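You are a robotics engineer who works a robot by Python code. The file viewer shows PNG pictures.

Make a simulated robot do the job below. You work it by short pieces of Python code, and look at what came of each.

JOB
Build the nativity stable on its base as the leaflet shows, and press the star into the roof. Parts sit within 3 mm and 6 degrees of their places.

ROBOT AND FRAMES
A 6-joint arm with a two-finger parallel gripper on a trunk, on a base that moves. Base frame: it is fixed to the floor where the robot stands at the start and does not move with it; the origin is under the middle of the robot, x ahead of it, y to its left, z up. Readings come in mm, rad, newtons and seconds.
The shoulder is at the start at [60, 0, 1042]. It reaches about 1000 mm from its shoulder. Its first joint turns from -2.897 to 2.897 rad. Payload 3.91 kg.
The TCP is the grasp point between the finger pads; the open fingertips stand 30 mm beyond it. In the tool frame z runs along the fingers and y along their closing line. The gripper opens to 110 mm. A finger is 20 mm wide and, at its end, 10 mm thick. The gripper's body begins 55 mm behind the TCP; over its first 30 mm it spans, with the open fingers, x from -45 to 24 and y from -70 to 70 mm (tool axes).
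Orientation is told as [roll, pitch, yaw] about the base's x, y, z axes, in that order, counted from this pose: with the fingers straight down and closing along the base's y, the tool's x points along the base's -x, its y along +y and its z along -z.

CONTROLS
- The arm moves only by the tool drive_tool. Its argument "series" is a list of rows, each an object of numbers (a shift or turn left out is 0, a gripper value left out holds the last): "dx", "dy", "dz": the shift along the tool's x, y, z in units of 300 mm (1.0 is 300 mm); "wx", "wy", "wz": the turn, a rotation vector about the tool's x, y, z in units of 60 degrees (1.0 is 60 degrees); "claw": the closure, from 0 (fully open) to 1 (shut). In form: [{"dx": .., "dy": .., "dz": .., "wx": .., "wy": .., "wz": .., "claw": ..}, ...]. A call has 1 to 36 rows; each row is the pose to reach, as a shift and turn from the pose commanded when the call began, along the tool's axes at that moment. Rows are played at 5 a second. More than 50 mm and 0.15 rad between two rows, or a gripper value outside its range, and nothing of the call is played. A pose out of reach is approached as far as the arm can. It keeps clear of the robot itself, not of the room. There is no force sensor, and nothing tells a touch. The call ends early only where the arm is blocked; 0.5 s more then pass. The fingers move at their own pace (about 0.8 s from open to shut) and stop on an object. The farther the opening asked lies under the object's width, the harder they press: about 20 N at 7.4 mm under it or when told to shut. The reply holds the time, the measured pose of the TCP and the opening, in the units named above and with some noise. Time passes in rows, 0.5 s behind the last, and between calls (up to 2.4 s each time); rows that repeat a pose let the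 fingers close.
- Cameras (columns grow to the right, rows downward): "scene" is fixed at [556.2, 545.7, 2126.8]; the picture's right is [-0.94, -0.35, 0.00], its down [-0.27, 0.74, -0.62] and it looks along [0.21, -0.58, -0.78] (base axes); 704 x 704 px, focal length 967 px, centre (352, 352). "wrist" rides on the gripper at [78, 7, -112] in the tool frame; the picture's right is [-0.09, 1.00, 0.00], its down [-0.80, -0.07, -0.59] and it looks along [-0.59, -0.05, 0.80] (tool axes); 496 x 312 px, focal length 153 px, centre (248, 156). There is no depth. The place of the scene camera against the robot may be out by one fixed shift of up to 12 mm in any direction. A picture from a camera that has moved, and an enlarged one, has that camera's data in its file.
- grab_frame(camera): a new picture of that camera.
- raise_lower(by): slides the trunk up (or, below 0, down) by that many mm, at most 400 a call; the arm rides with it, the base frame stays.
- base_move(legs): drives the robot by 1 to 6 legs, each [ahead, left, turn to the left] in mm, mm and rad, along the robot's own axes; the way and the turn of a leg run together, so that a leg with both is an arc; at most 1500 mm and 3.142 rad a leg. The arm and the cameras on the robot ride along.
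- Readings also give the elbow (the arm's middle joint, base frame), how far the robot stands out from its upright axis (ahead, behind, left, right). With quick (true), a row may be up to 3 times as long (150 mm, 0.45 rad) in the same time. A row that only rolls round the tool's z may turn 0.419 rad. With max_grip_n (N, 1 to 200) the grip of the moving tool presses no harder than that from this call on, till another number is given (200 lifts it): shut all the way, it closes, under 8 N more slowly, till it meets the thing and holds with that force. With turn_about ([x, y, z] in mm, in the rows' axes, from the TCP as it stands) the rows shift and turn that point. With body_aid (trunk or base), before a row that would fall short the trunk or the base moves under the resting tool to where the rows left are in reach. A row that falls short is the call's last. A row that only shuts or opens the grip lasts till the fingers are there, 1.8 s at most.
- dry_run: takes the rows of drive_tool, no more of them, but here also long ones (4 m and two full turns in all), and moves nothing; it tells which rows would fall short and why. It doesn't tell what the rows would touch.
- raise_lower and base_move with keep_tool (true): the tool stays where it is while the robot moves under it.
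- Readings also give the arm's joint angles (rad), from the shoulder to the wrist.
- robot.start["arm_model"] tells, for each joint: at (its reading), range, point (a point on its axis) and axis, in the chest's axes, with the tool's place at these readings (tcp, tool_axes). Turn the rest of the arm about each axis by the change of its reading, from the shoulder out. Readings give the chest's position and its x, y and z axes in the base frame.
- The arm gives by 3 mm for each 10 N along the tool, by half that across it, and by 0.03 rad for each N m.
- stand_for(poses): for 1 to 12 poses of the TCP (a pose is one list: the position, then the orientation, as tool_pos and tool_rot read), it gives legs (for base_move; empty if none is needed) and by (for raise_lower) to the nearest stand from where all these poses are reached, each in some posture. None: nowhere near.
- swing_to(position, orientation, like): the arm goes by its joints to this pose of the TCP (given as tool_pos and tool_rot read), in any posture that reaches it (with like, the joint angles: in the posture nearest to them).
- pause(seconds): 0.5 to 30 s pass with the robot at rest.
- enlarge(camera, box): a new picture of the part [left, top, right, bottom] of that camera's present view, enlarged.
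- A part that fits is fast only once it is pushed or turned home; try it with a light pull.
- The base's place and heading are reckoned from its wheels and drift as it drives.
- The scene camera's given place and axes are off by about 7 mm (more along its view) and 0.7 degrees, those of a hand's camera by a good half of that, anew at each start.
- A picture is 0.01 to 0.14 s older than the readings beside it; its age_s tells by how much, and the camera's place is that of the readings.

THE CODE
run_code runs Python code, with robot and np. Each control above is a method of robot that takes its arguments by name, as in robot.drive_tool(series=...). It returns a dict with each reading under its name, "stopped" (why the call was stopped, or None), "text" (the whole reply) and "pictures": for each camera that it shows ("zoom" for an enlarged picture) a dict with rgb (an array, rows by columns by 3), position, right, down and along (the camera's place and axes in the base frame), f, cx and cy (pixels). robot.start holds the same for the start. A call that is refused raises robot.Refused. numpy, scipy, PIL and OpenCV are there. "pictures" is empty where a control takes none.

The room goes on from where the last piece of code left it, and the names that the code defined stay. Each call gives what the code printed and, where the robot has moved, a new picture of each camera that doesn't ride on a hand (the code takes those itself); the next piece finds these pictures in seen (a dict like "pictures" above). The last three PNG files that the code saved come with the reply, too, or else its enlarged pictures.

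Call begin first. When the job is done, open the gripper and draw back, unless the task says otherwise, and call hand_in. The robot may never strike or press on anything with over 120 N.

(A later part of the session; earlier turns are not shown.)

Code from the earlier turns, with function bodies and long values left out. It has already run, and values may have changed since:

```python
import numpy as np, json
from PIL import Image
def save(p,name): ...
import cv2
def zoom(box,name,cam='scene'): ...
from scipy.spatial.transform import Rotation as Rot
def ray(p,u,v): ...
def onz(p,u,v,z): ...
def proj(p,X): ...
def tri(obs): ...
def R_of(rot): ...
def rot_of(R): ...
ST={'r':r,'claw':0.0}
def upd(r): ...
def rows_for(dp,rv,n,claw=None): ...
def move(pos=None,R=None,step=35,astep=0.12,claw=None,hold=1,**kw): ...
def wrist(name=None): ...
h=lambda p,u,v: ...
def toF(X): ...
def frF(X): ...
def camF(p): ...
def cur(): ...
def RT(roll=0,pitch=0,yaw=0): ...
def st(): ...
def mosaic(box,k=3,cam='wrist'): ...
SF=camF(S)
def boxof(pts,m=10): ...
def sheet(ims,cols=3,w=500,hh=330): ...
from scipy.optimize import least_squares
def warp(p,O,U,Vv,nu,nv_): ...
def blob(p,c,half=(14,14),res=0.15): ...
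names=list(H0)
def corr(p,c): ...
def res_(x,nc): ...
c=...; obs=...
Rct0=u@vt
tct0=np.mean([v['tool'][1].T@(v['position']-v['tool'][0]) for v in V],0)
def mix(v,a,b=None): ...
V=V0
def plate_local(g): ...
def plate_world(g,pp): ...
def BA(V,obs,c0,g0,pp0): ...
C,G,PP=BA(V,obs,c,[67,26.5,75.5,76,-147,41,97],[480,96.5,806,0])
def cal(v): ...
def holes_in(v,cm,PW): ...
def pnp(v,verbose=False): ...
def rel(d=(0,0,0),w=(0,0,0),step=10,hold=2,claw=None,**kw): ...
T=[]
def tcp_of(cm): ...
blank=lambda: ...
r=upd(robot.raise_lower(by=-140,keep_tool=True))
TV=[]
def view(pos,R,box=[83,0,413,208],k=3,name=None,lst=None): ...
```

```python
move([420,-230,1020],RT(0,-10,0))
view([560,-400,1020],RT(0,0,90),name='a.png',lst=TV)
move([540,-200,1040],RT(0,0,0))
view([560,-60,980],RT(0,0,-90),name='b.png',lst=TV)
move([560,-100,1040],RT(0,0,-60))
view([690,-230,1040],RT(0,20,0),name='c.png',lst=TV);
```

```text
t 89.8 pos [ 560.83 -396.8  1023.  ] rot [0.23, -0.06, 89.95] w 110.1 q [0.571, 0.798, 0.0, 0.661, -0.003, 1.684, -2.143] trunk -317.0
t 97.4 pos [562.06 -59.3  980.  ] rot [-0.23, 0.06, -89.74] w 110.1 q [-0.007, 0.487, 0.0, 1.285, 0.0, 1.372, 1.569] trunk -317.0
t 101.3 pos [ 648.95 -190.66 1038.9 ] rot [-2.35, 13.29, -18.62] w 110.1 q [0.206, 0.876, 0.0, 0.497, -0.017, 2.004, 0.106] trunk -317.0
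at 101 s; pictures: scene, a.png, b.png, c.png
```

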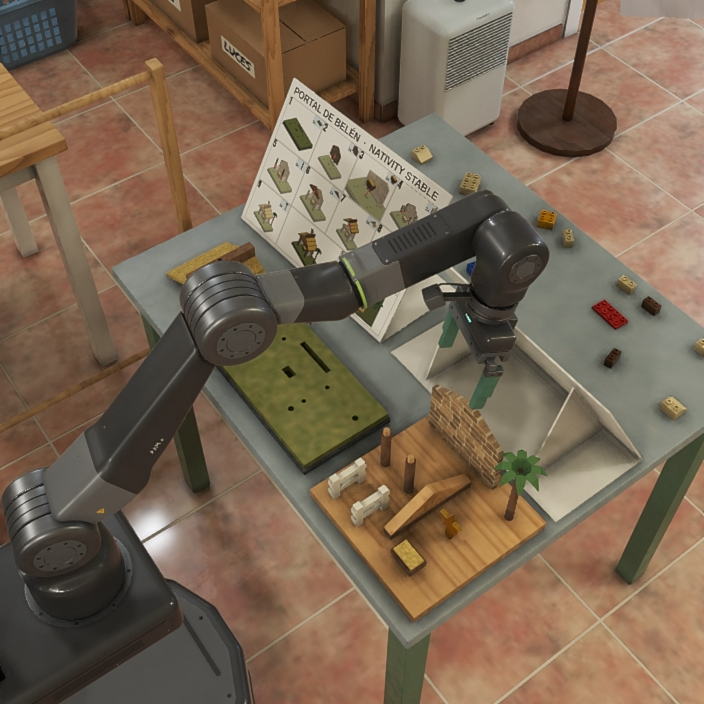

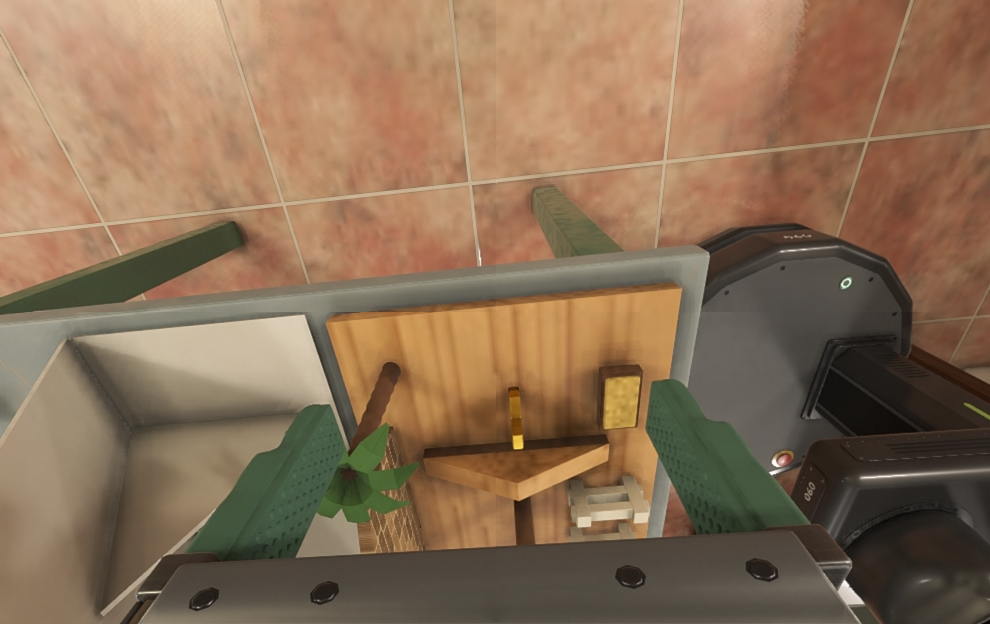

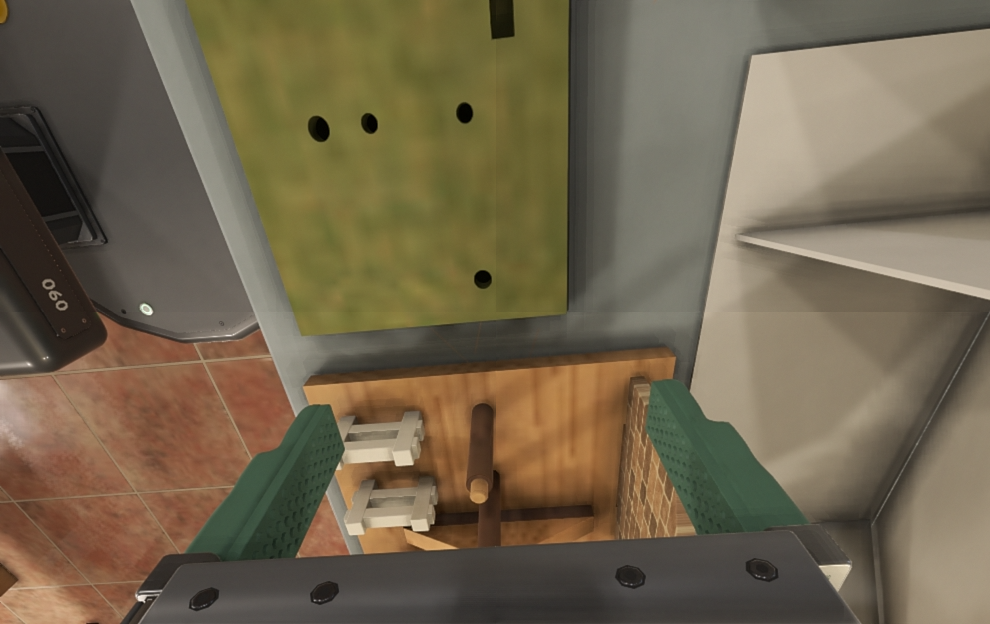

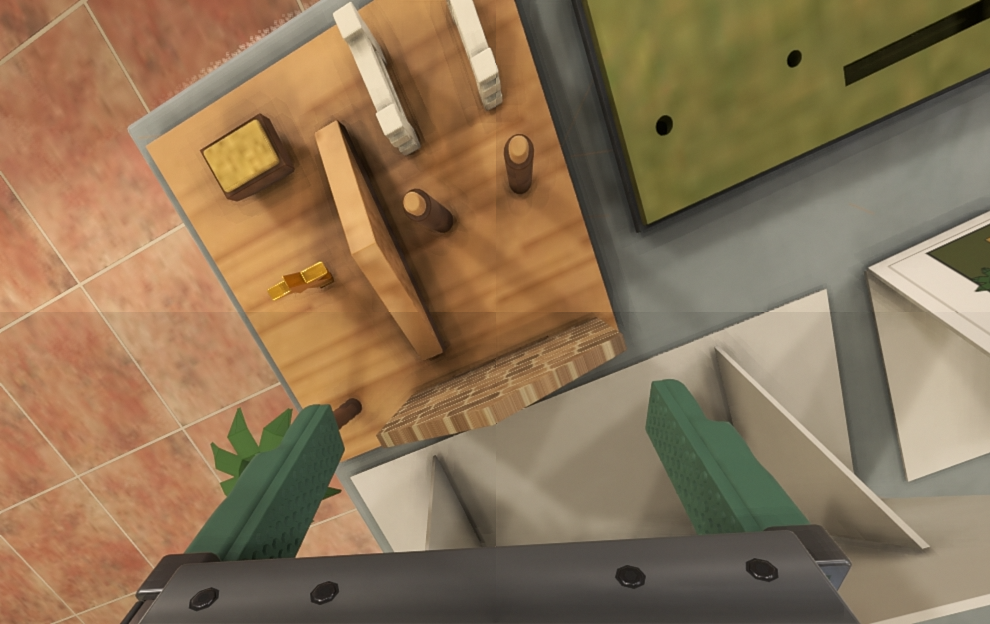

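```python
TC=[pnp(v,True)[0] for v in TV]
def T3(name,*a,L=None):
    L=TC if L is None else L
    X,e=tri([(L[i],u,v) for i,u,v in a]);print(name,X,np.round(e,1));return X
T3('tray FR',(0,241,129),(1,264,264),(2,187,322),(3,682,288),(5,146,147))
T3('tray FL',(0,674,78),(1,675,224),(2,752,272),(4,304,386))
T3('postA top',(0,540,339),(1,544,486),(5,414,203))
T3('postB top',(0,652,329),(1,642,479),(4,479,492),(5,517,149))
T3('fA front',(0,525,130),(1,534,304),(4,354,526))
T3('fA rear',(0,529,236),(1,537,382),(4,420,523),(5,390,124))
T3('fB front',(0,641,117),(1,641,293))
T3('fB rear',(0,634,224),(1,632,376),(4,403,459),(5,486,68))
T3('gable F1',(0,439,197),(1,452,330),(2,447,391),(3,609,446),(5,315,131))
T3('gable F2',(0,467,195),(1,479,328),(2,479,389),(3,609,459),(5,337,121))
T3('gable P1',(0,449,343),(1,464,467),(3,516,485),(5,354,256))
T3('gable P2',(0,476,340),(1,489,465),(3,517,500),(5,377,245))
T3('gable R1',(0,469,434),(1,476,508),(3,424,458),(5,420,360))
T3('hay1',(0,317,177),(1,340,321),(3,639,376),(5,202,152))
T3('hay3',(0,396,218),(1,414,355),(3,603,429),(5,279,163))
T3('palm foot',(0,380,449),(1,397,514),(3,391,371),(5,353,407))
T3('star foot',(1,408,419),(2,400,446),(3,513,392))
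T3('wall shoulder R front',(0,425,523),(5,377,434))
T3('wall shoulder L front',(0,676,505),(5,621,331))
print('tray rear',onz(TC[3],328,322,800),onz(TC[4],675,356,800))
SZ=[camF(zoom([300,370,560,630],'x.png')),camF(zoom([200,300,400,480],'x.png'))]
move([560,-100,1050],RT());st()
SZ=[camF(zoom([300,370,560,630],'a.png')),camF(zoom([200,300,400,480],'b.png'))]
```

```text
pnp ['pR', 'fR1', 'fR2', 'palm'] [ 0.23 -0.61 -0.28  0.21  0.11 -0.06] px 0.05
pnp ['pR', 'fR1', 'fR2', 'palm', 'manger'] [-0.19 -0.62 -0.25  0.22  0.03 -0.09] px 0.06
pnp ['fR1'] [ 0.34 -0.17 -0.37  0.06  0.19 -0.03] px 0.04
pnp ['pR', 'fR1', 'fR2', 'palm'] [-0.2  -0.21  0.02  0.04 -0.04 -0.03] px 0.03
pnp ['fR2', 'palm'] [ 0.03 -0.32 -0.1   0.1  -0.01 -0.  ] px 0.07
tray FR [ 426.2  -375.75  796.59] [0.6 1.1 0.8 0.8 1.1]
tray FL [ 423.55 -112.96  797.06] [0.2 0.5 0.5 0.4]
postA top [ 548.6  -203.34  890.09] [0.3 0.3 0.2]
postB top [ 548.12 -143.49  889.29] [0.2 0.6 0.4 0.7]
fA front [ 449.15 -203.94  846.7 ] [0.2 0.7 0.6]
fA rear [ 498.58 -204.18  846.7 ] [0.3 0.6 0.9 0.9]
fB front [ 448.44 -143.72  846.15] [0.1 0.1]
fB rear [ 497.87 -144.52  848.79] [1.  0.3 0.7 1.2]
gable F1 [ 472.73 -256.69  813.42] [0.3 0.4 0.7 0.9 0.5]
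gable F2 [ 472.92 -240.04  812.14] [0.5 1.1 0.4 1.4 0.6]
gable P1 [ 553.51 -256.14  857.6 ] [0.7 0.3 0.3 0.2]
gable P2 [ 553.54 -239.54  856.58] [1.  1.  0.5 0.2]
gable R1 [ 630.83 -256.83  813.58] [1.6 0.3 0.4 1.3]
hay1 [ 457.84 -325.49  826.78] [0.3 0.9 0.9 1.2]
hay3 [ 482.63 -282.66  827.9 ] [0.  0.4 0.1 0.5]
palm foot [ 645.53 -332.09  798.28] [0.5 0.2 0.4 0.6]
star foot [ 550.13 -303.93  795.45] [1.7 1.1 0.9]
wall shoulder R front [ 654.22 -280.15  899.65] [0.3 0.3]
wall shoulder L front [ 651.54 -124.16  900.69] [1.2 1.2]
tray rear [ 683.03 -375.06  800.  ] [ 680.86 -108.33  800.  ]
t 102.8 pos [ 559.91  -98.24 1049.1 ] rot [0.17, 0.11, -0.17] w 110.1 q [0.072, 0.457, 0.0, 1.126, 0.002, 1.56, -0.072] trunk -317.0
at 103 s; pictures: scene, x.png, a.png, b.png
```

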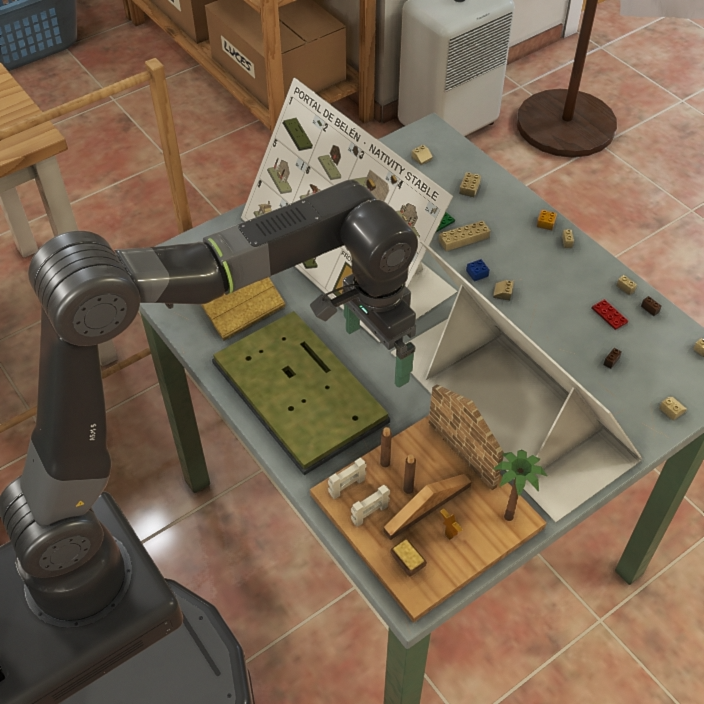

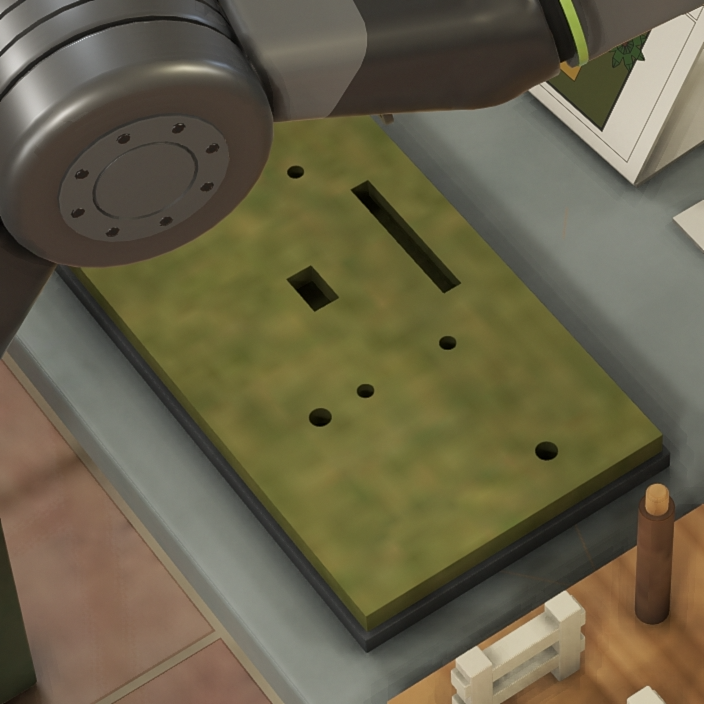

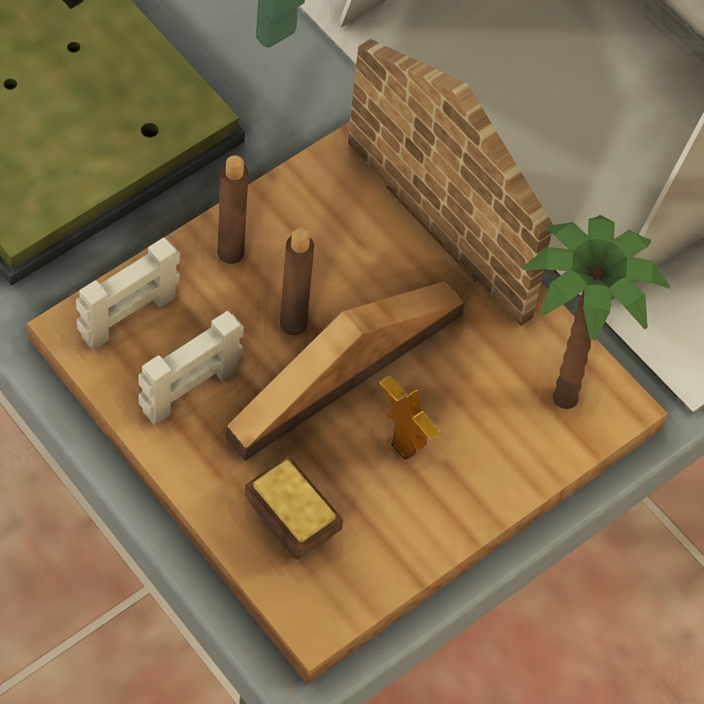

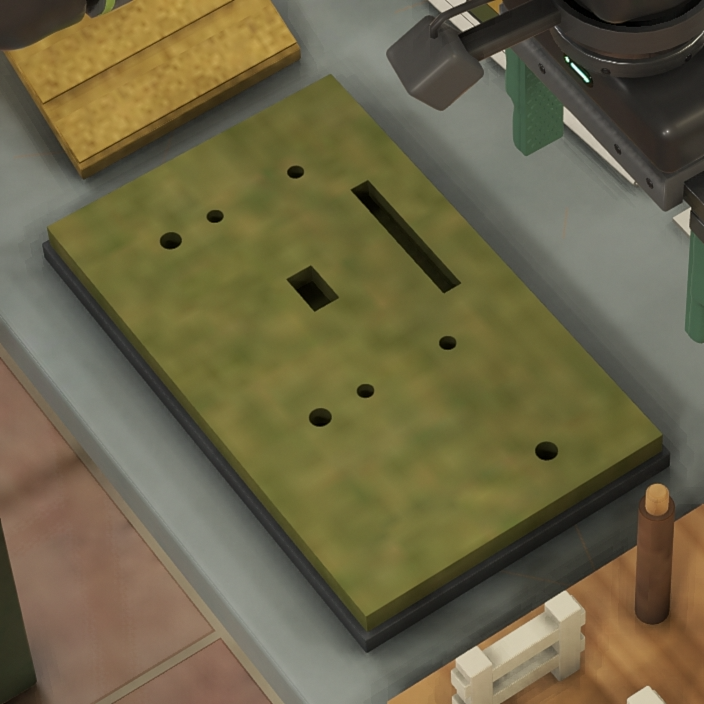

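```python
PW=plate_world(G,PP)
pts=[(1,PW[j],uv,1) for j,uv in enumerate([(320,417),(171,241),(365,391),(448,343),(215,216),(295,172),(546,451),(313,288),(406,236)])]
pts+=[(0,np.array(X),uv,.3) for X,uv in [((426.2,-375.75,796.8),(309,673)),((423.55,-113,796.8),(27,326)),((548.6,-203.4,889.7),(300,237)),((548.1,-143.5,889.7),(234,163)),((553.5,-256.2,857.3),(358,331))]]
def fs(c): return np.concatenate([(proj(corr(SZ[i],c),X)-uv)*w/0.5 for i,X,uv,w in pts]+[c/np.array([30,30,30,3,3,3])])
s=least_squares(fs,np.zeros(6));CS=s.x
for it in range(2):
    ob=holes_in(SZ[1],corr(SZ[1],CS),PW);pts=[(1,PW[j],uv,2.5) for j,uv in ob]+[p for p in pts if p[0]==0]
    s=least_squares(fs,CS);CS=s.x
print(CS,len(ob));print([np.round(proj(corr(SZ[i],CS),X)-uv,1).tolist() for i,X,uv,w in pts])
def scene(center,half=60,name=None):
    uv=proj(corr(SF,CS),np.array(center,float));l=float(np.clip(round(uv[0]-half),0,704-2*half));t=float(np.clip(round(uv[1]-half),0,704-2*half))
    p=corr(camF(robot.enlarge(camera='scene',box=[l,t,l+2*half,t+2*half])['pictures']['zoom']),CS)
    if name: save(p,name)
    return p
RV=[]
view([560,300,980],RT(0,5,0),name='a.png',lst=RV)
view([400,330,860],RT(0,-35,0),name='b.png',lst=RV)
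move([420,300,980],RT(0,-10,0))
view([540,230,950],RT(0,0,90),name='c.png',lst=RV);
```

```text
[-4.06 -0.49  6.12  0.45 -0.73 -0.42] 8
[[-0.1, -0.0], [-0.0, 0.1], [-0.0, 0.0], [-0.0, -0.0], [0.1, 0.1], [0.1, 0.0], [-0.1, -0.0], [-0.0, -0.1], [0.2, -1.0], [0.8, -1.6], [0.4, 2.1], [0.7, 3.3], [5.3, 1.1]]
t 106.5 pos [560.63 299.51 981.2 ] rot [-0.34, 5.04, -0.11] w 110.1 q [-0.632, 0.689, 0.0, 0.958, 0.047, 1.569, 0.625] trunk -317.0
t 109.0 pos [398.01 328.68 858.8 ] rot [0.29, -34.78, 0.29] w 110.1 q [-1.058, 0.494, 0.0, 1.977, -1.049, 0.604, 1.92] trunk -317.0
t 114.4 pos [540.26 230.39 949.1 ] rot [-0.06, 0.29, 89.55] w 110.1 q [-0.567, 0.564, 0.0, 1.258, -0.005, 1.321, -1.0] trunk -317.0
at 114 s; pictures: scene, a.png, b.png, c.png
```

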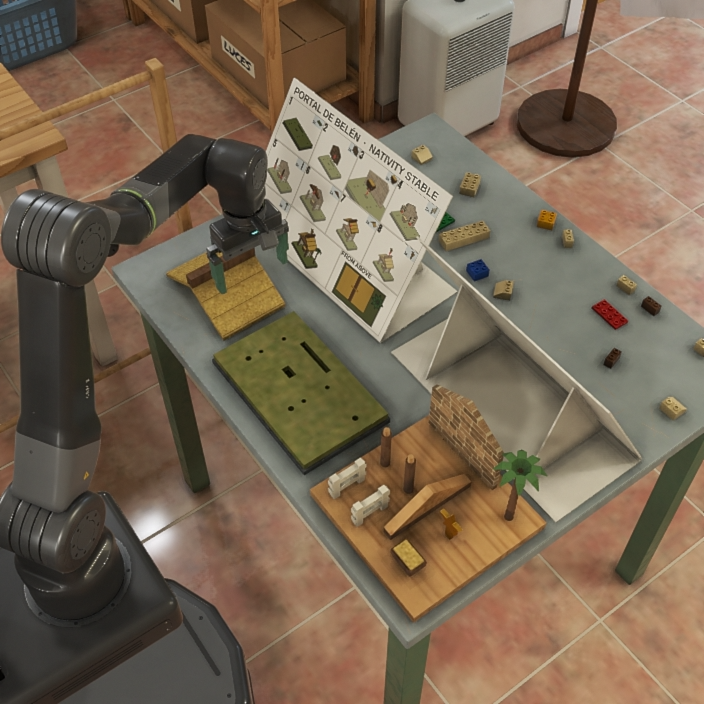

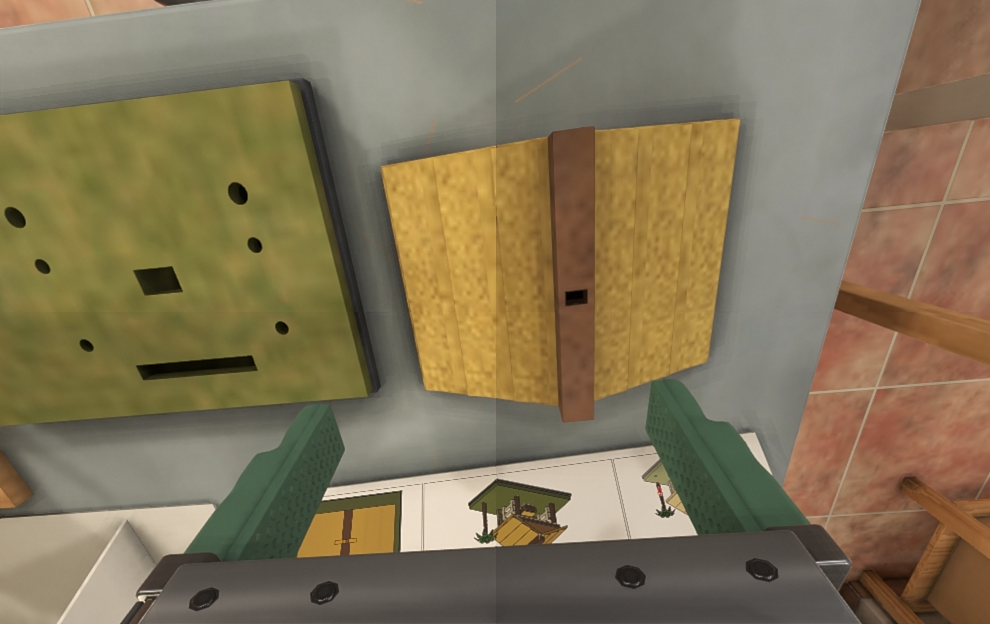

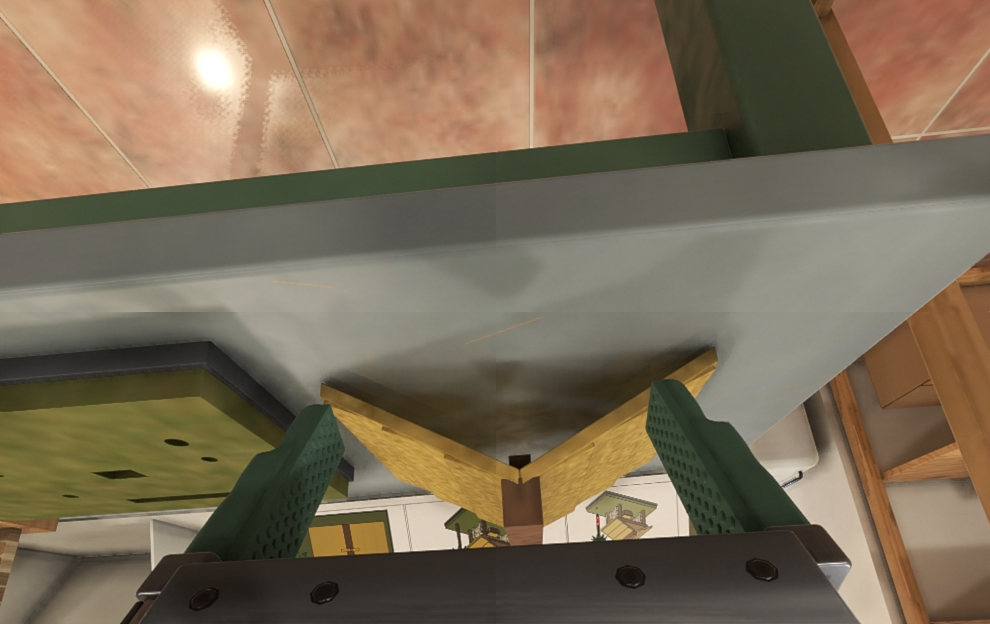

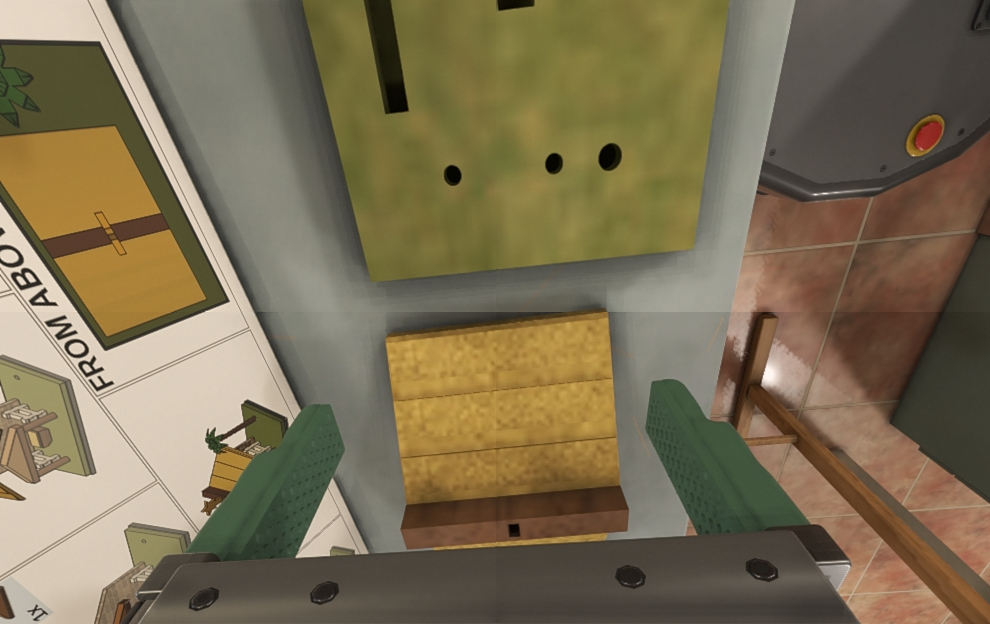

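```python
RC=[pnp(v,True)[0] for v in RV]
for n,a in dict(ridgeFR=[(0,553,132),(1,503,528),(2,629,515)],ridgeFL=[(0,595,127),(1,542,525),(2,628,531)],ridgeRR=[(0,563,421),(2,401,528)],ridgeRL=[(0,594,418),(2,407,549)],hole=[(0,576,297),(2,514,530)],eaveFR=[(0,382,166),(1,321,394),(2,609,318)],eaveRR=[(0,425,389),(2,386,339)],eaveFL=[(0,740,119),(1,718,360)]).items(): T3(n,*a,L=RC)
LV=[]
view([580,260,1000],RT(0,-35,0),box=[83,0,413,208],k=5,lst=LV)
L=cal(LV[0]);save(L,'a.png')
```

```text
pnp ['pR', 'pL', 'fR1', 'fR2', 'fL1', 'fL2', 'manger'] [-1.02  0.23  0.46 -0.08  0.03 -0.12] px 0.06
pnp ['fL1'] [ 0.08  0.22  0.05 -0.05  0.03 -0.03] px 0.01
pnp ['pL', 'fL1', 'fL2'] [-0.56 -0.5  -0.5   0.16 -0.08 -0.08] px 0.04
ridgeFR [471.04 330.28 864.22] [0.5 1.1 1.4]
ridgeFL [470.34 347.07 862.89] [0.3 0.3 0.6]
ridgeRR [605.8  333.96 861.04] [0.1 0.1]
ridgeRL [605.41 351.6  861.27] [0.4 0.4]
hole [538.02 340.43 862.08] [0.1 0.1]
eaveFR [472.8  240.89 788.54] [1.  1.  1.5]
eaveRR [608.13 243.22 789.49] [0. 0.]
eaveFL [467.63 438.35 788.01] [0.5 0.5]
t 117.9 pos [ 579.94  258.3  1002.4 ] rot [0.46, -35.07, -0.11] w 110.1 q [-0.684, 0.442, 0.0, 1.487, -0.531, 0.782, 0.981] trunk -317.0
at 118 s; pictures: scene, a.png
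```

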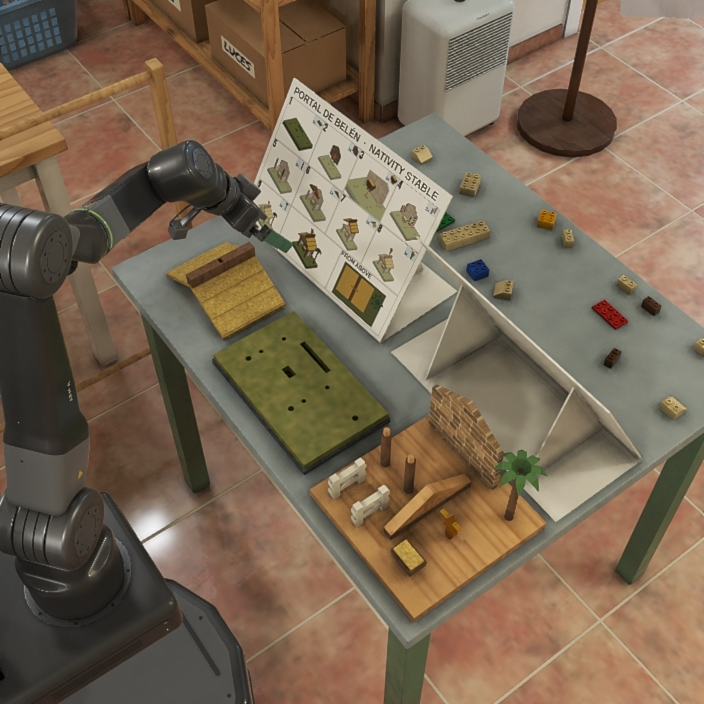

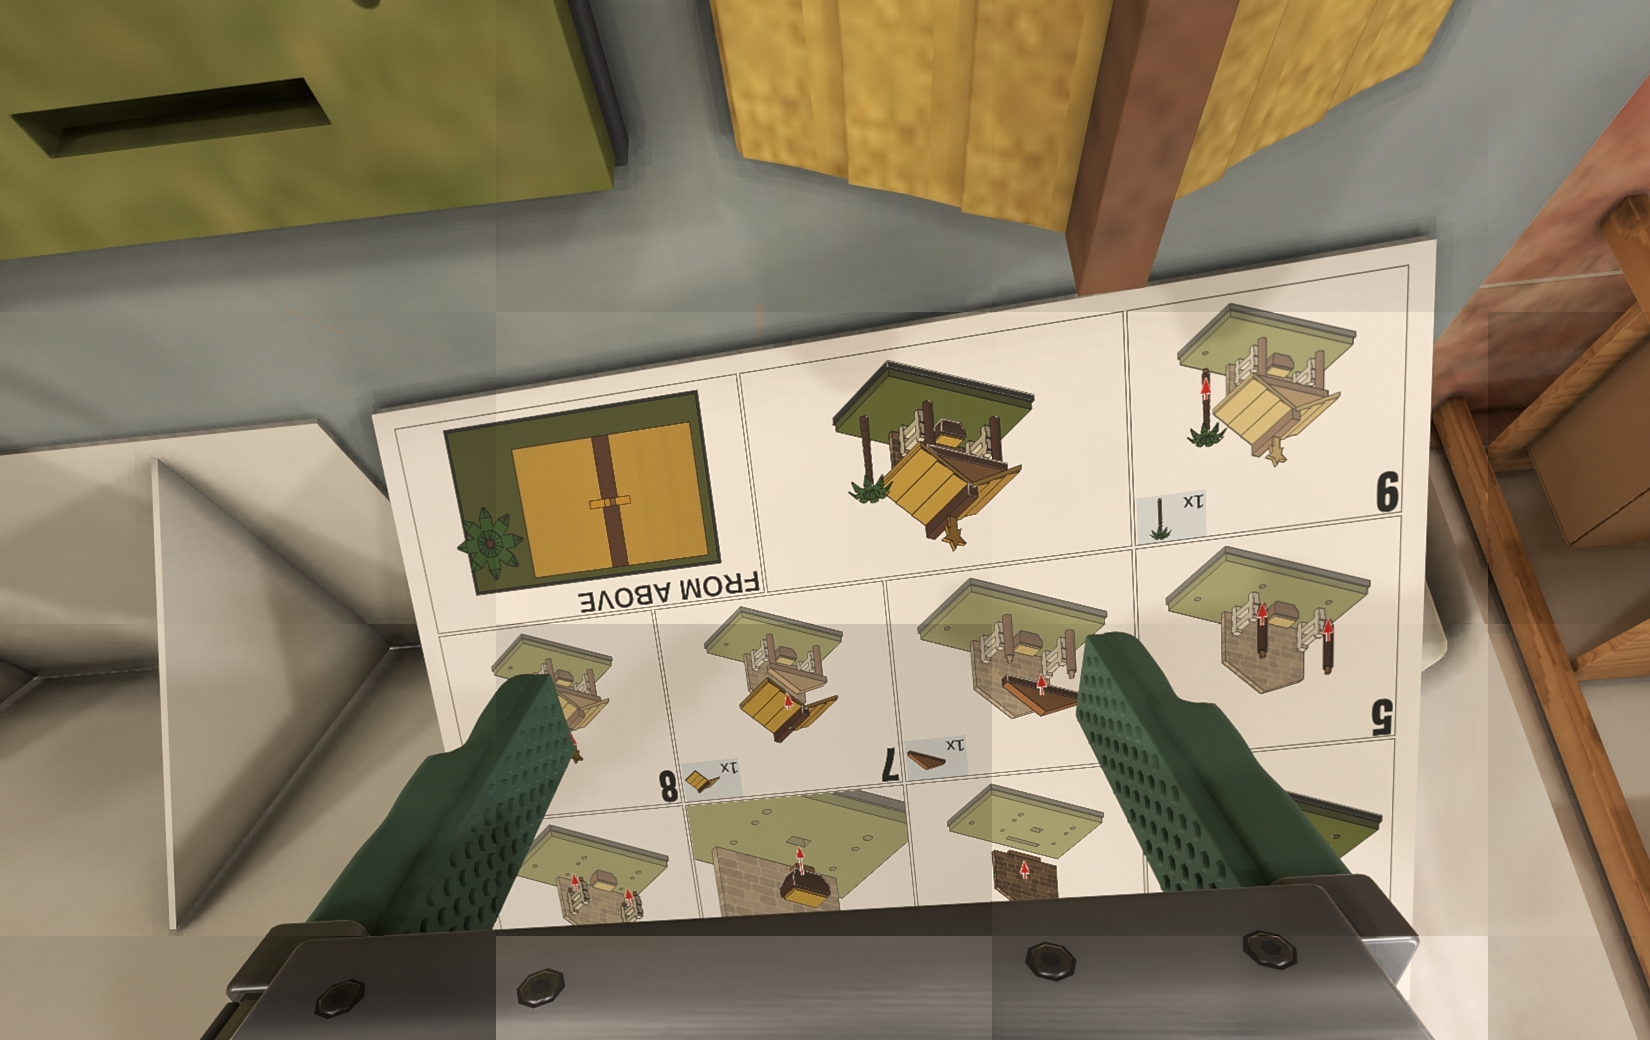

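```python
def ortho(p,c,ax,half,res=0.15,grid=5,label=None,Rm=None,lines=None):
    # plane through c, spanned by axes ax (e.g. 'yz'); first axis to the right, second upward; coordinates labelled in frame Rm
    Rm=np.eye(3) if Rm is None else Rm
    i,j='xyz'.index(ax[0]),'xyz'.index(ax[1]);U=Rm[:,i];Vv=Rm[:,j];c=np.array(c,float)
    nu,nv_=int(2*half[0]/res),int(2*half[1]/res)
    im=warp(p,c-U*half[0]+Vv*half[1],U*res,-Vv*res,nu,nv_).copy()
    cu,cv_=(c[i],c[j]) if np.allclose(Rm,np.eye(3)) else (0,0)
    ov=im.copy();txt=[]
    for a in np.arange(np.ceil((cu-half[0])/grid)*grid,cu+half[0],grid):
        x=int((a-cu+half[0])/res);cv2.line(ov,(x,0),(x,nv_),(0,255,255),1)
        if round(a/grid)%2==0: txt.append(('%g'%a,(x+2,12)))
    for a in np.arange(np.ceil((cv_-half[1])/grid)*grid,cv_+half[1],grid):
        y=int((cv_+half[1]-a)/res);cv2.line(ov,(0,y),(nu,y),(0,255,255),1)
        if round(a/grid)%2==0: txt.append(('%g'%a,(2,y-2)))
    im=cv2.addWeighted(im,.75,ov,.25,0)
    for s_,xy in txt: cv2.putText(im,s_,xy,cv2.FONT_HERSHEY_SIMPLEX,.42,(0,0,0),3,cv2.LINE_AA);cv2.putText(im,s_,xy,cv2.FONT_HERSHEY_SIMPLEX,.42,(255,255,255),1,cv2.LINE_AA)
    if label: cv2.putText(im,label,(40,nv_-6),cv2.FONT_HERSHEY_SIMPLEX,.5,(255,0,255),1,cv2.LINE_AA)
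    return im
def hcat(ims):
    H=max(i.shape[0] for i in ims);return np.hstack([np.pad(i,((0,H-i.shape[0]),(0,6),(0,0))) for i in ims])
def vcat(ims):
    Wd=max(i.shape[1] for i in ims);return np.vstack([np.pad(i,((0,6),(0,Wd-i.shape[1]),(0,0))) for i in ims])
def put(im,name): Image.fromarray(im).save(name)
def meas():
    v=camF(robot.grab_frame(camera='wrist')['pictures']['wrist']);v['tool']=cur()
    return tcp_of(cal(v))
def goto(pos,R,tol=0.6,n=2,**kw):
    r=move(pos,R,hold=2,**kw);pos=np.array(pos,float)
    for i in range(n):
        p,Rm=meas();e=pos-p;w=np.degrees(Rot.from_matrix(R@Rm.T).as_rotvec())
        if np.linalg.norm(e)>12 or np.linalg.norm(w)>4: print('SHORT',e,w,r['text']);return r
        if np.linalg.norm(e)<tol and np.linalg.norm(w)<0.25: break
        g=1 if i==0 else 0.6
        r=rel(e*g,w*g)
    return r
def claw_for(w): return float(np.clip(1-w/110,0,1))
move([520,100,1050],RT(0,0,45))
sw=scene([657,-202,870],65)
WV=[]
view([640,-200,1030],RT(0,0,90),box=[165,0,331,208],k=3,lst=WV,name='b.png')
put(ortho(sw,[652.5,-202,870],'yz',(95,90),res=0.2),'a.png')
put(hcat([ortho(TC[5],[657,-202,900],'xy',(25,95),res=0.2),ortho(cal(WV[0]),[657,-202,900],'xy',(25,95),res=0.2),ortho(cal(WV[0]),[657,-202,942],'xy',(25,95),res=0.2),ortho(TC[5],[657,-202,942],'xy',(25,95),res=0.2),ortho(TC[4],[657,-202,797],'xy',(25,95),res=0.2)]),'c.png')
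```

```text
t 123.5 pos [ 638.42 -199.73 1030.5 ] rot [0.23, -0.06, 89.73] w 110.1 q [0.23, 0.716, 0.0, 0.78, -0.002, 1.648, -1.799] trunk -317.0
at 124 s; pictures: scene, b.png, a.png, c.png
```

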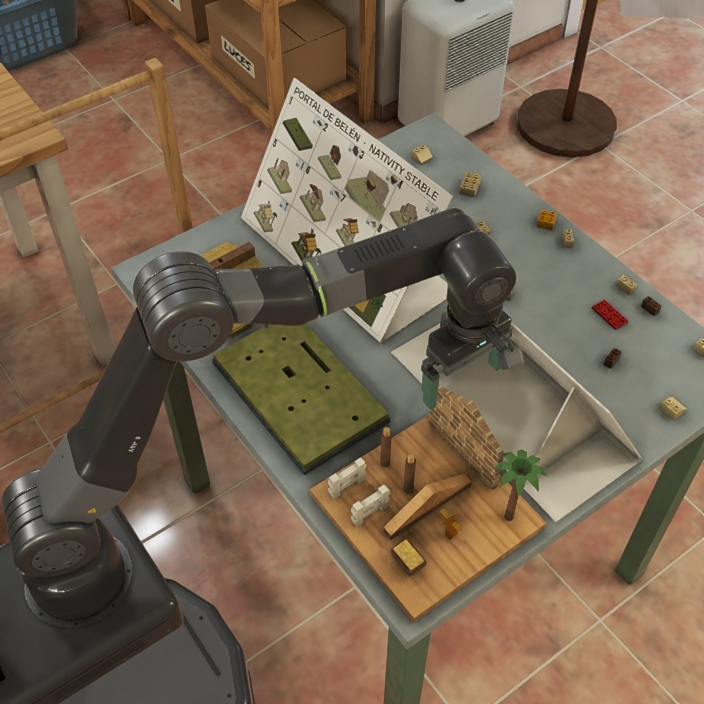

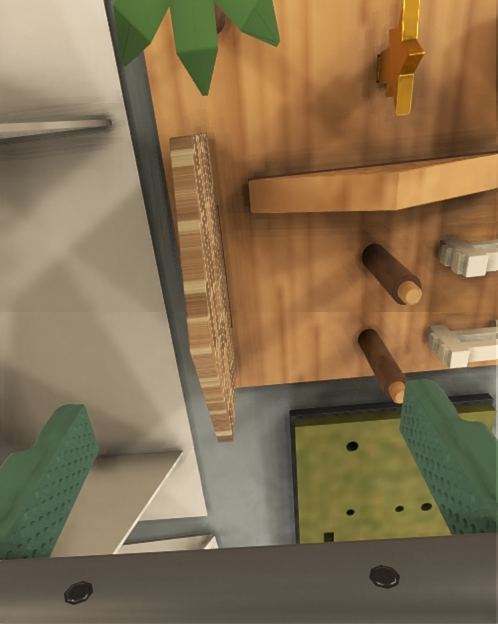

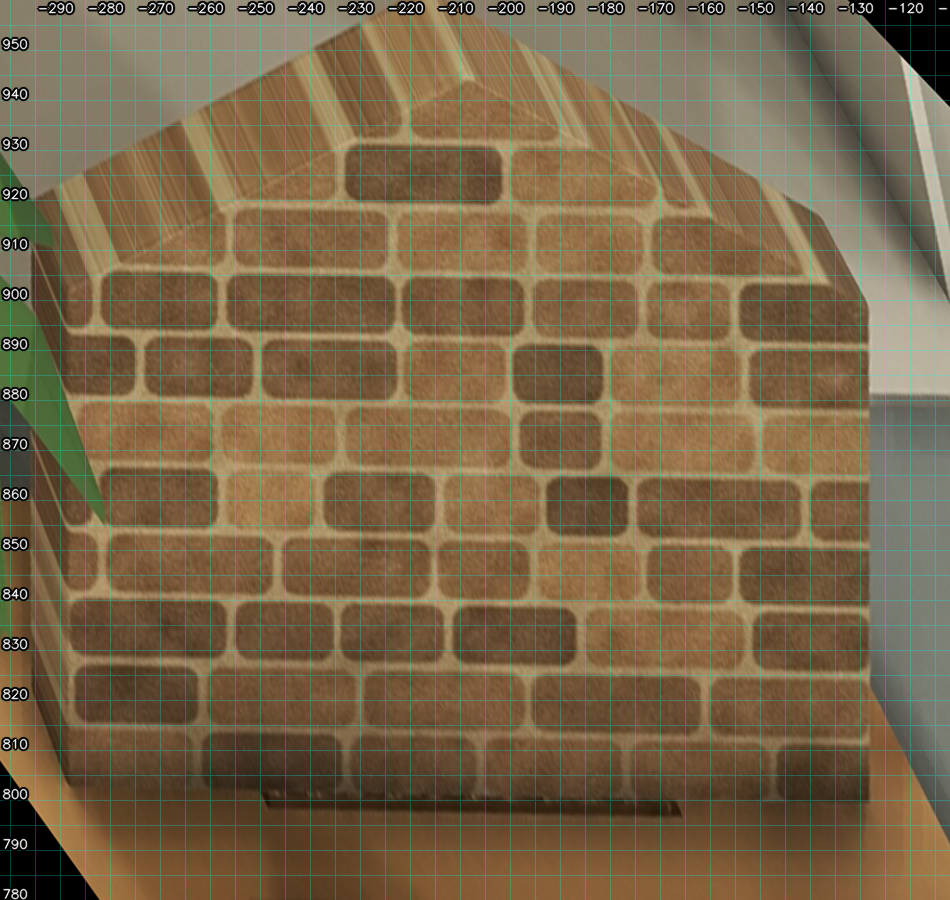

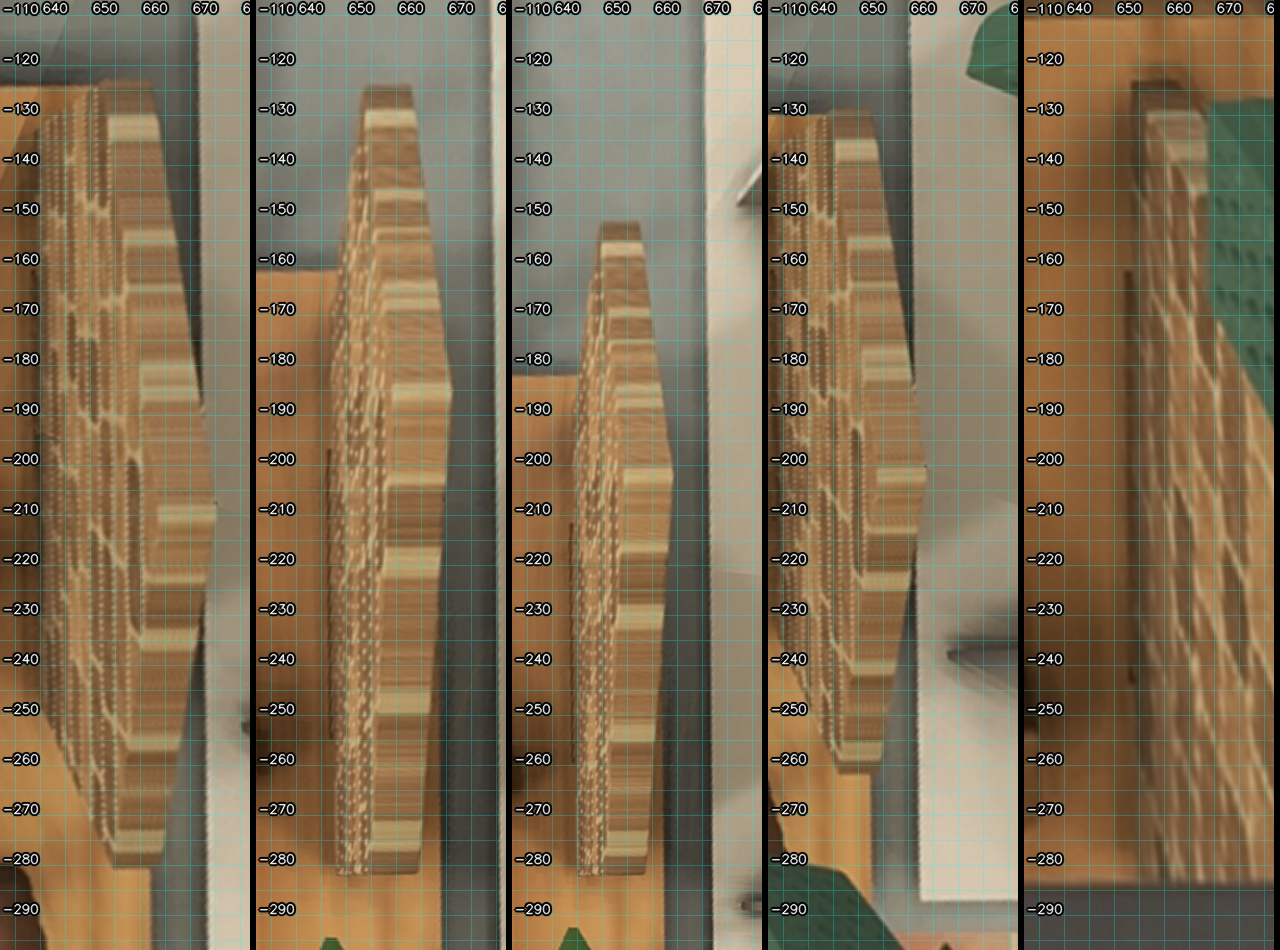

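```python
YAW=0.57
Rw=RT(0,0,90+YAW)
goto([659.2,-203.5,990],Rw,claw=claw_for(36))
goto([659.2,-203.5,922],Rw,step=20);st();print(meas()[0])
v=mosaic([165,30,331,238],3);save(v,'a.png');scene([657,-202,900],60,'b.png');
```

```text
t 128.6 pos [ 658.64 -202.83  922.8 ] rot [0.17, 0.23, 90.41] w 36.7 q [0.225, 0.817, 0.0, 0.908, -0.005, 1.415, -1.808] trunk -317.0
[ 658.99 -203.18  922.54]
at 129 s; pictures: scene, a.png, b.png
```

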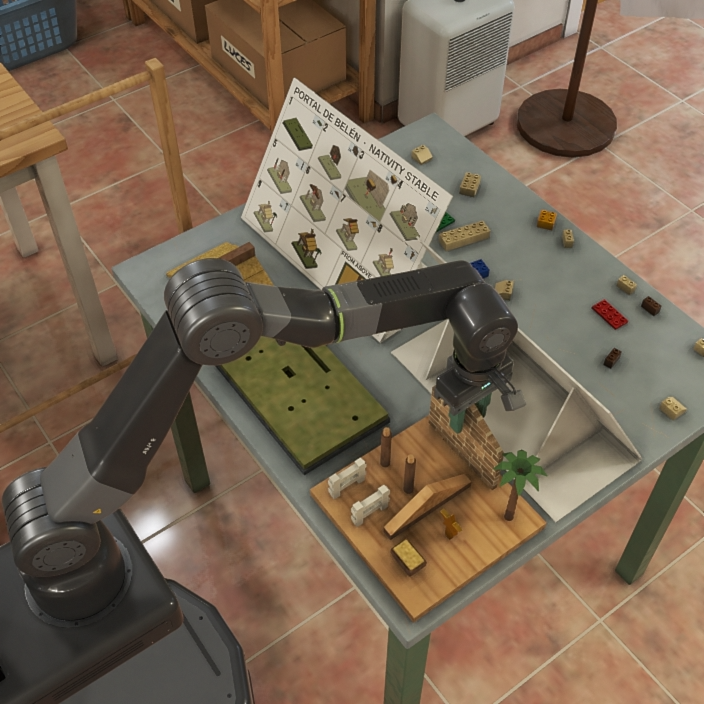

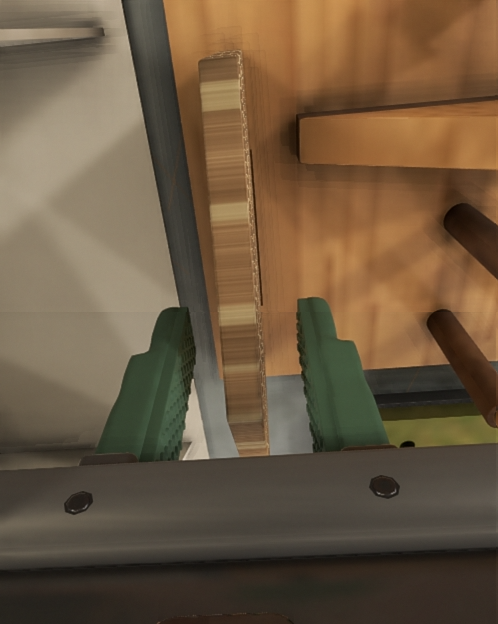

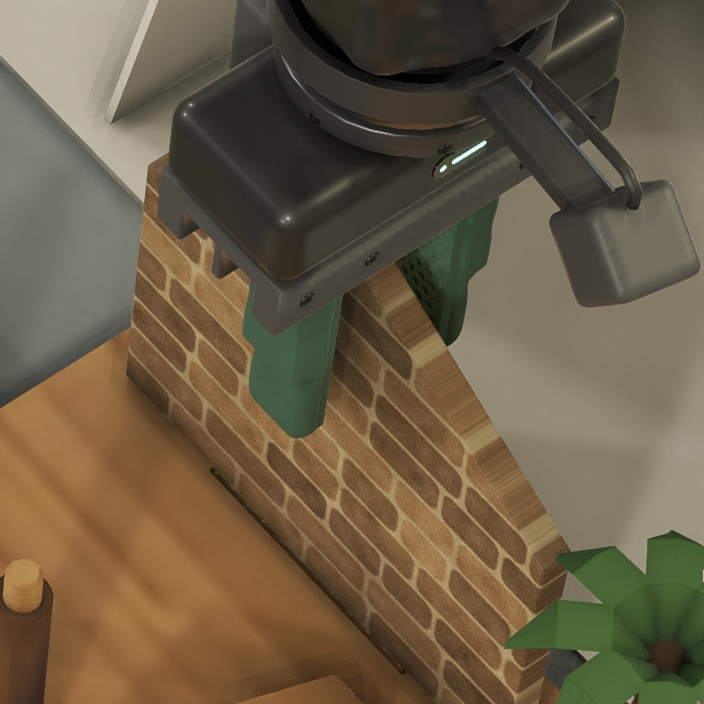

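```python
cm=cal(v);p,R=tcp_of(cm)
ims=[ortho(cm,p+R@[0,0,30],'yx',(35,35),res=0.12,Rm=R,label='tool z=30'),ortho(cm,p+R@[10,0,0],'yz',(35,45),res=0.12,Rm=R,label='tool x=10'),ortho(cm,p+R@[20,0,-6],'yx',(20,45),res=0.12,Rm=R,label='z=-6, x0=20')]
put(hcat(ims),'a.png')
```

```text
at 129 s; pictures: a.png
```

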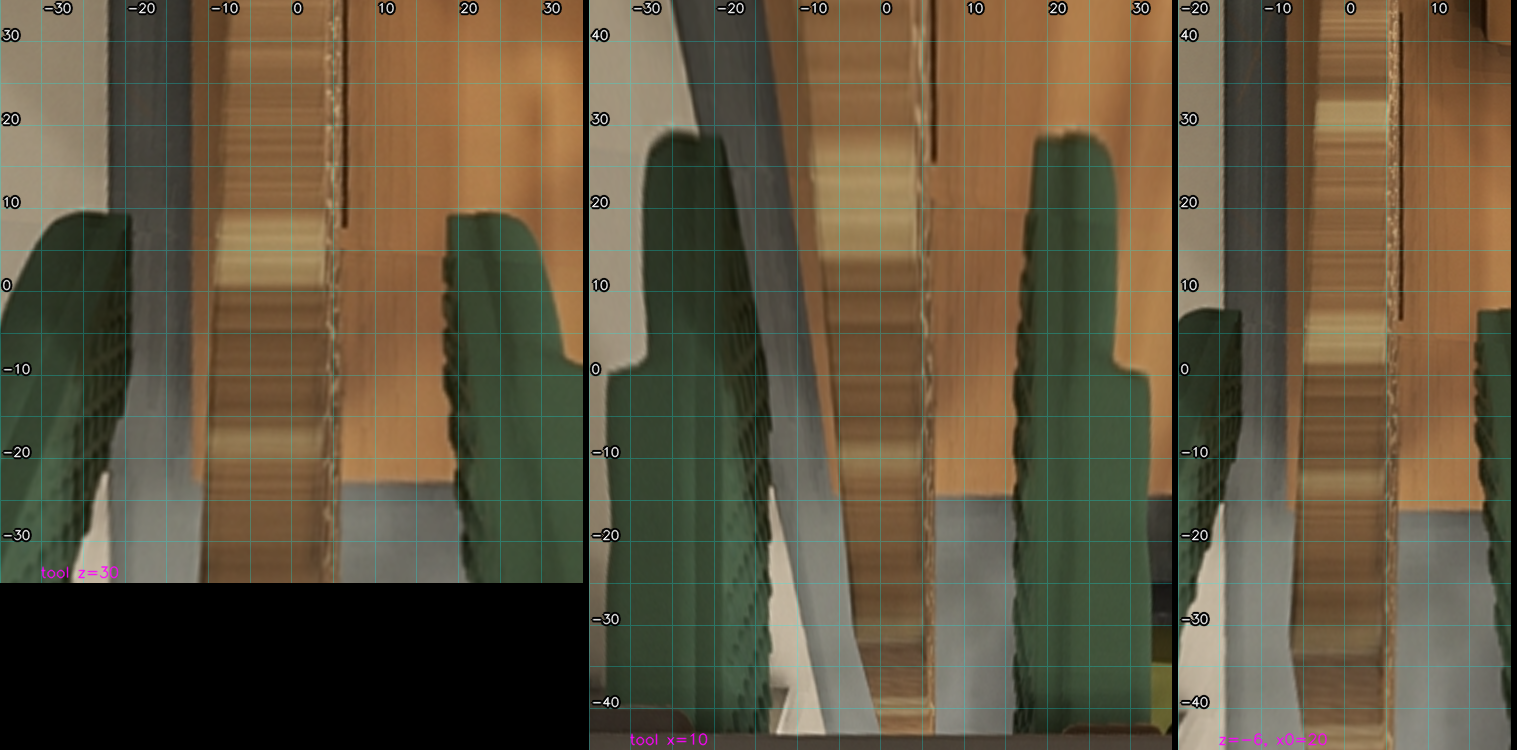

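```python
def grip(c=1.0,n=2,**kw):
    r=upd(robot.drive_tool(series=[dict(claw=float(c))]*n,**kw));return r
grip(1.0,3);st()
GW=meas();print(GW[0],np.degrees(rot_of(GW[1])))
rel((0,0,8),step=3);st()
rel((0,0,22),step=6);st()
v=mosaic([165,30,331,134],3);save(v,'a.png');sw=scene([657,-202,840],60,'b.png');
```

```text
t 130.0 pos [ 658.86 -202.8   922.9 ] rot [0.17, 0.23, 90.41] w 9.6 q [0.225, 0.817, 0.0, 0.908, -0.003, 1.417, -1.808] trunk -317.0
[ 659.19 -203.16  922.67] [ 0.17  0.21 90.46]
t 131.1 pos [ 659.19 -202.22  929.6 ] rot [0.17, 0.23, 90.41] w 9.6 q [0.225, 0.81, 0.0, 0.897, -0.003, 1.435, -1.806] trunk -317.0
t 132.4 pos [ 659.02 -203.05  952.4 ] rot [0.23, 0.23, 90.41] w 9.6 q [0.227, 0.798, 0.0, 0.857, -0.003, 1.487, -1.808] trunk -317.0
at 132 s; pictures: scene, a.png, b.png
```

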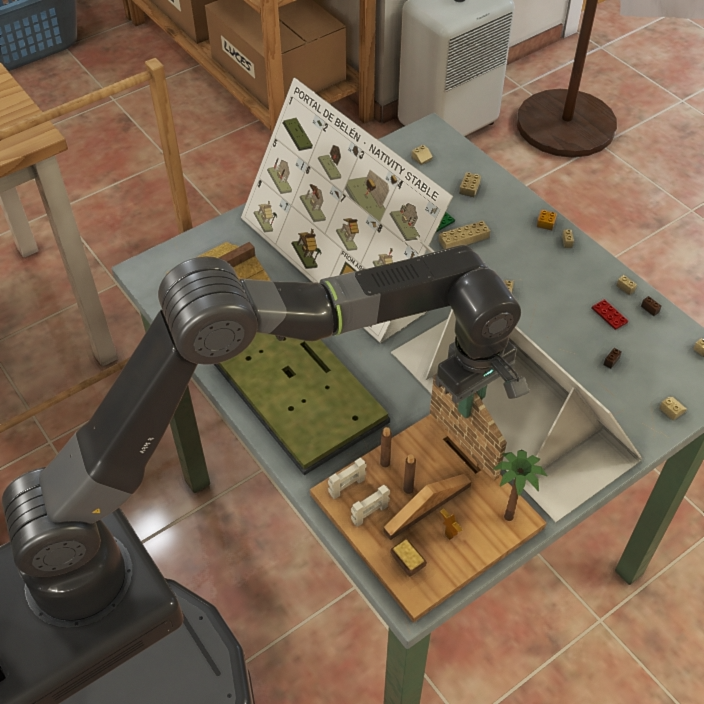

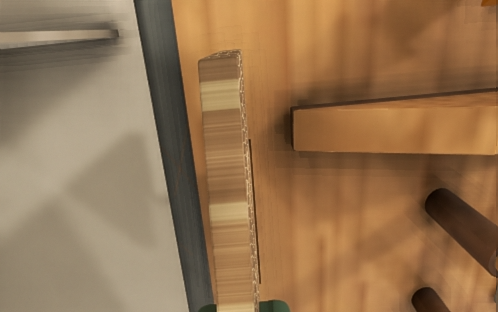

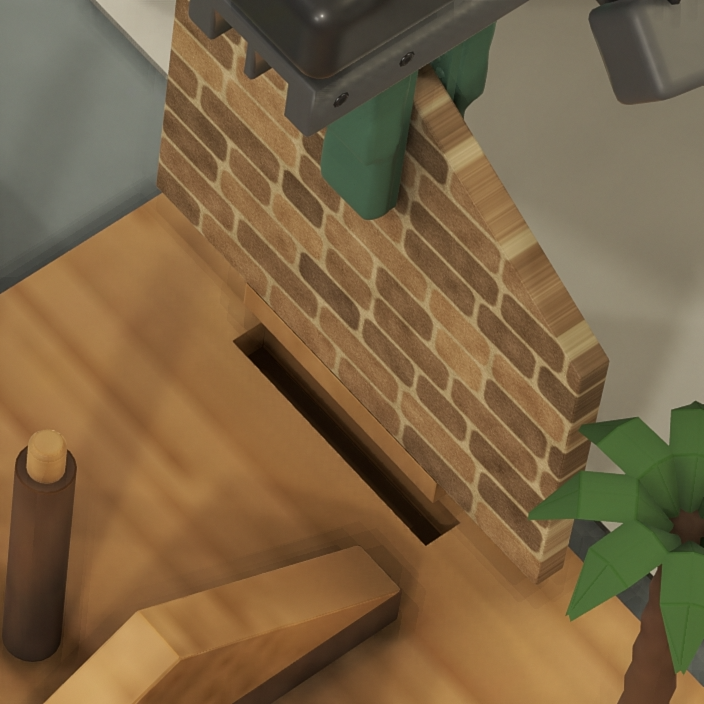

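```python
rel((0,0,35),step=20)
move([655,0,990],Rw);move([PW[8][0],PW[8][1],990],Rw)
goto([PW[8][0],PW[8][1]+0.3,950],Rw,step=15);st()
def look(box=[165,0,331,104],k=3):
    v=mosaic(box,k);cm,ob=pnp(v,True);p,R=tcp_of(cm);print('tcp',p,np.degrees(rot_of(R)));return cm,p,R
cm,p,R=look([165,0,165+165.33*2,208]);save(cm,'a.png');sw=scene(PW[8]+[0,0,20],58,'b.png');print(PW[8])
```

```text
t 139.8 pos [575.57  96.   950.9 ] rot [0.23, -0.17, 90.87] w 9.6 q [-0.304, 0.55, 0.0, 1.274, 0.005, 1.318, -1.286] trunk -317.0
pnp ['pR', 'pL', 'fR1', 'fR2', 'fL1', 'manger'] [-0.22 -0.09  0.06  0.03 -0.07  0.  ] px 0.04
tcp [576.21  96.32 950.46] [ 0.11 -0.16 90.87]
[575.72  96.4  805.8 ]
at 140 s; pictures: scene, a.png, b.png
```

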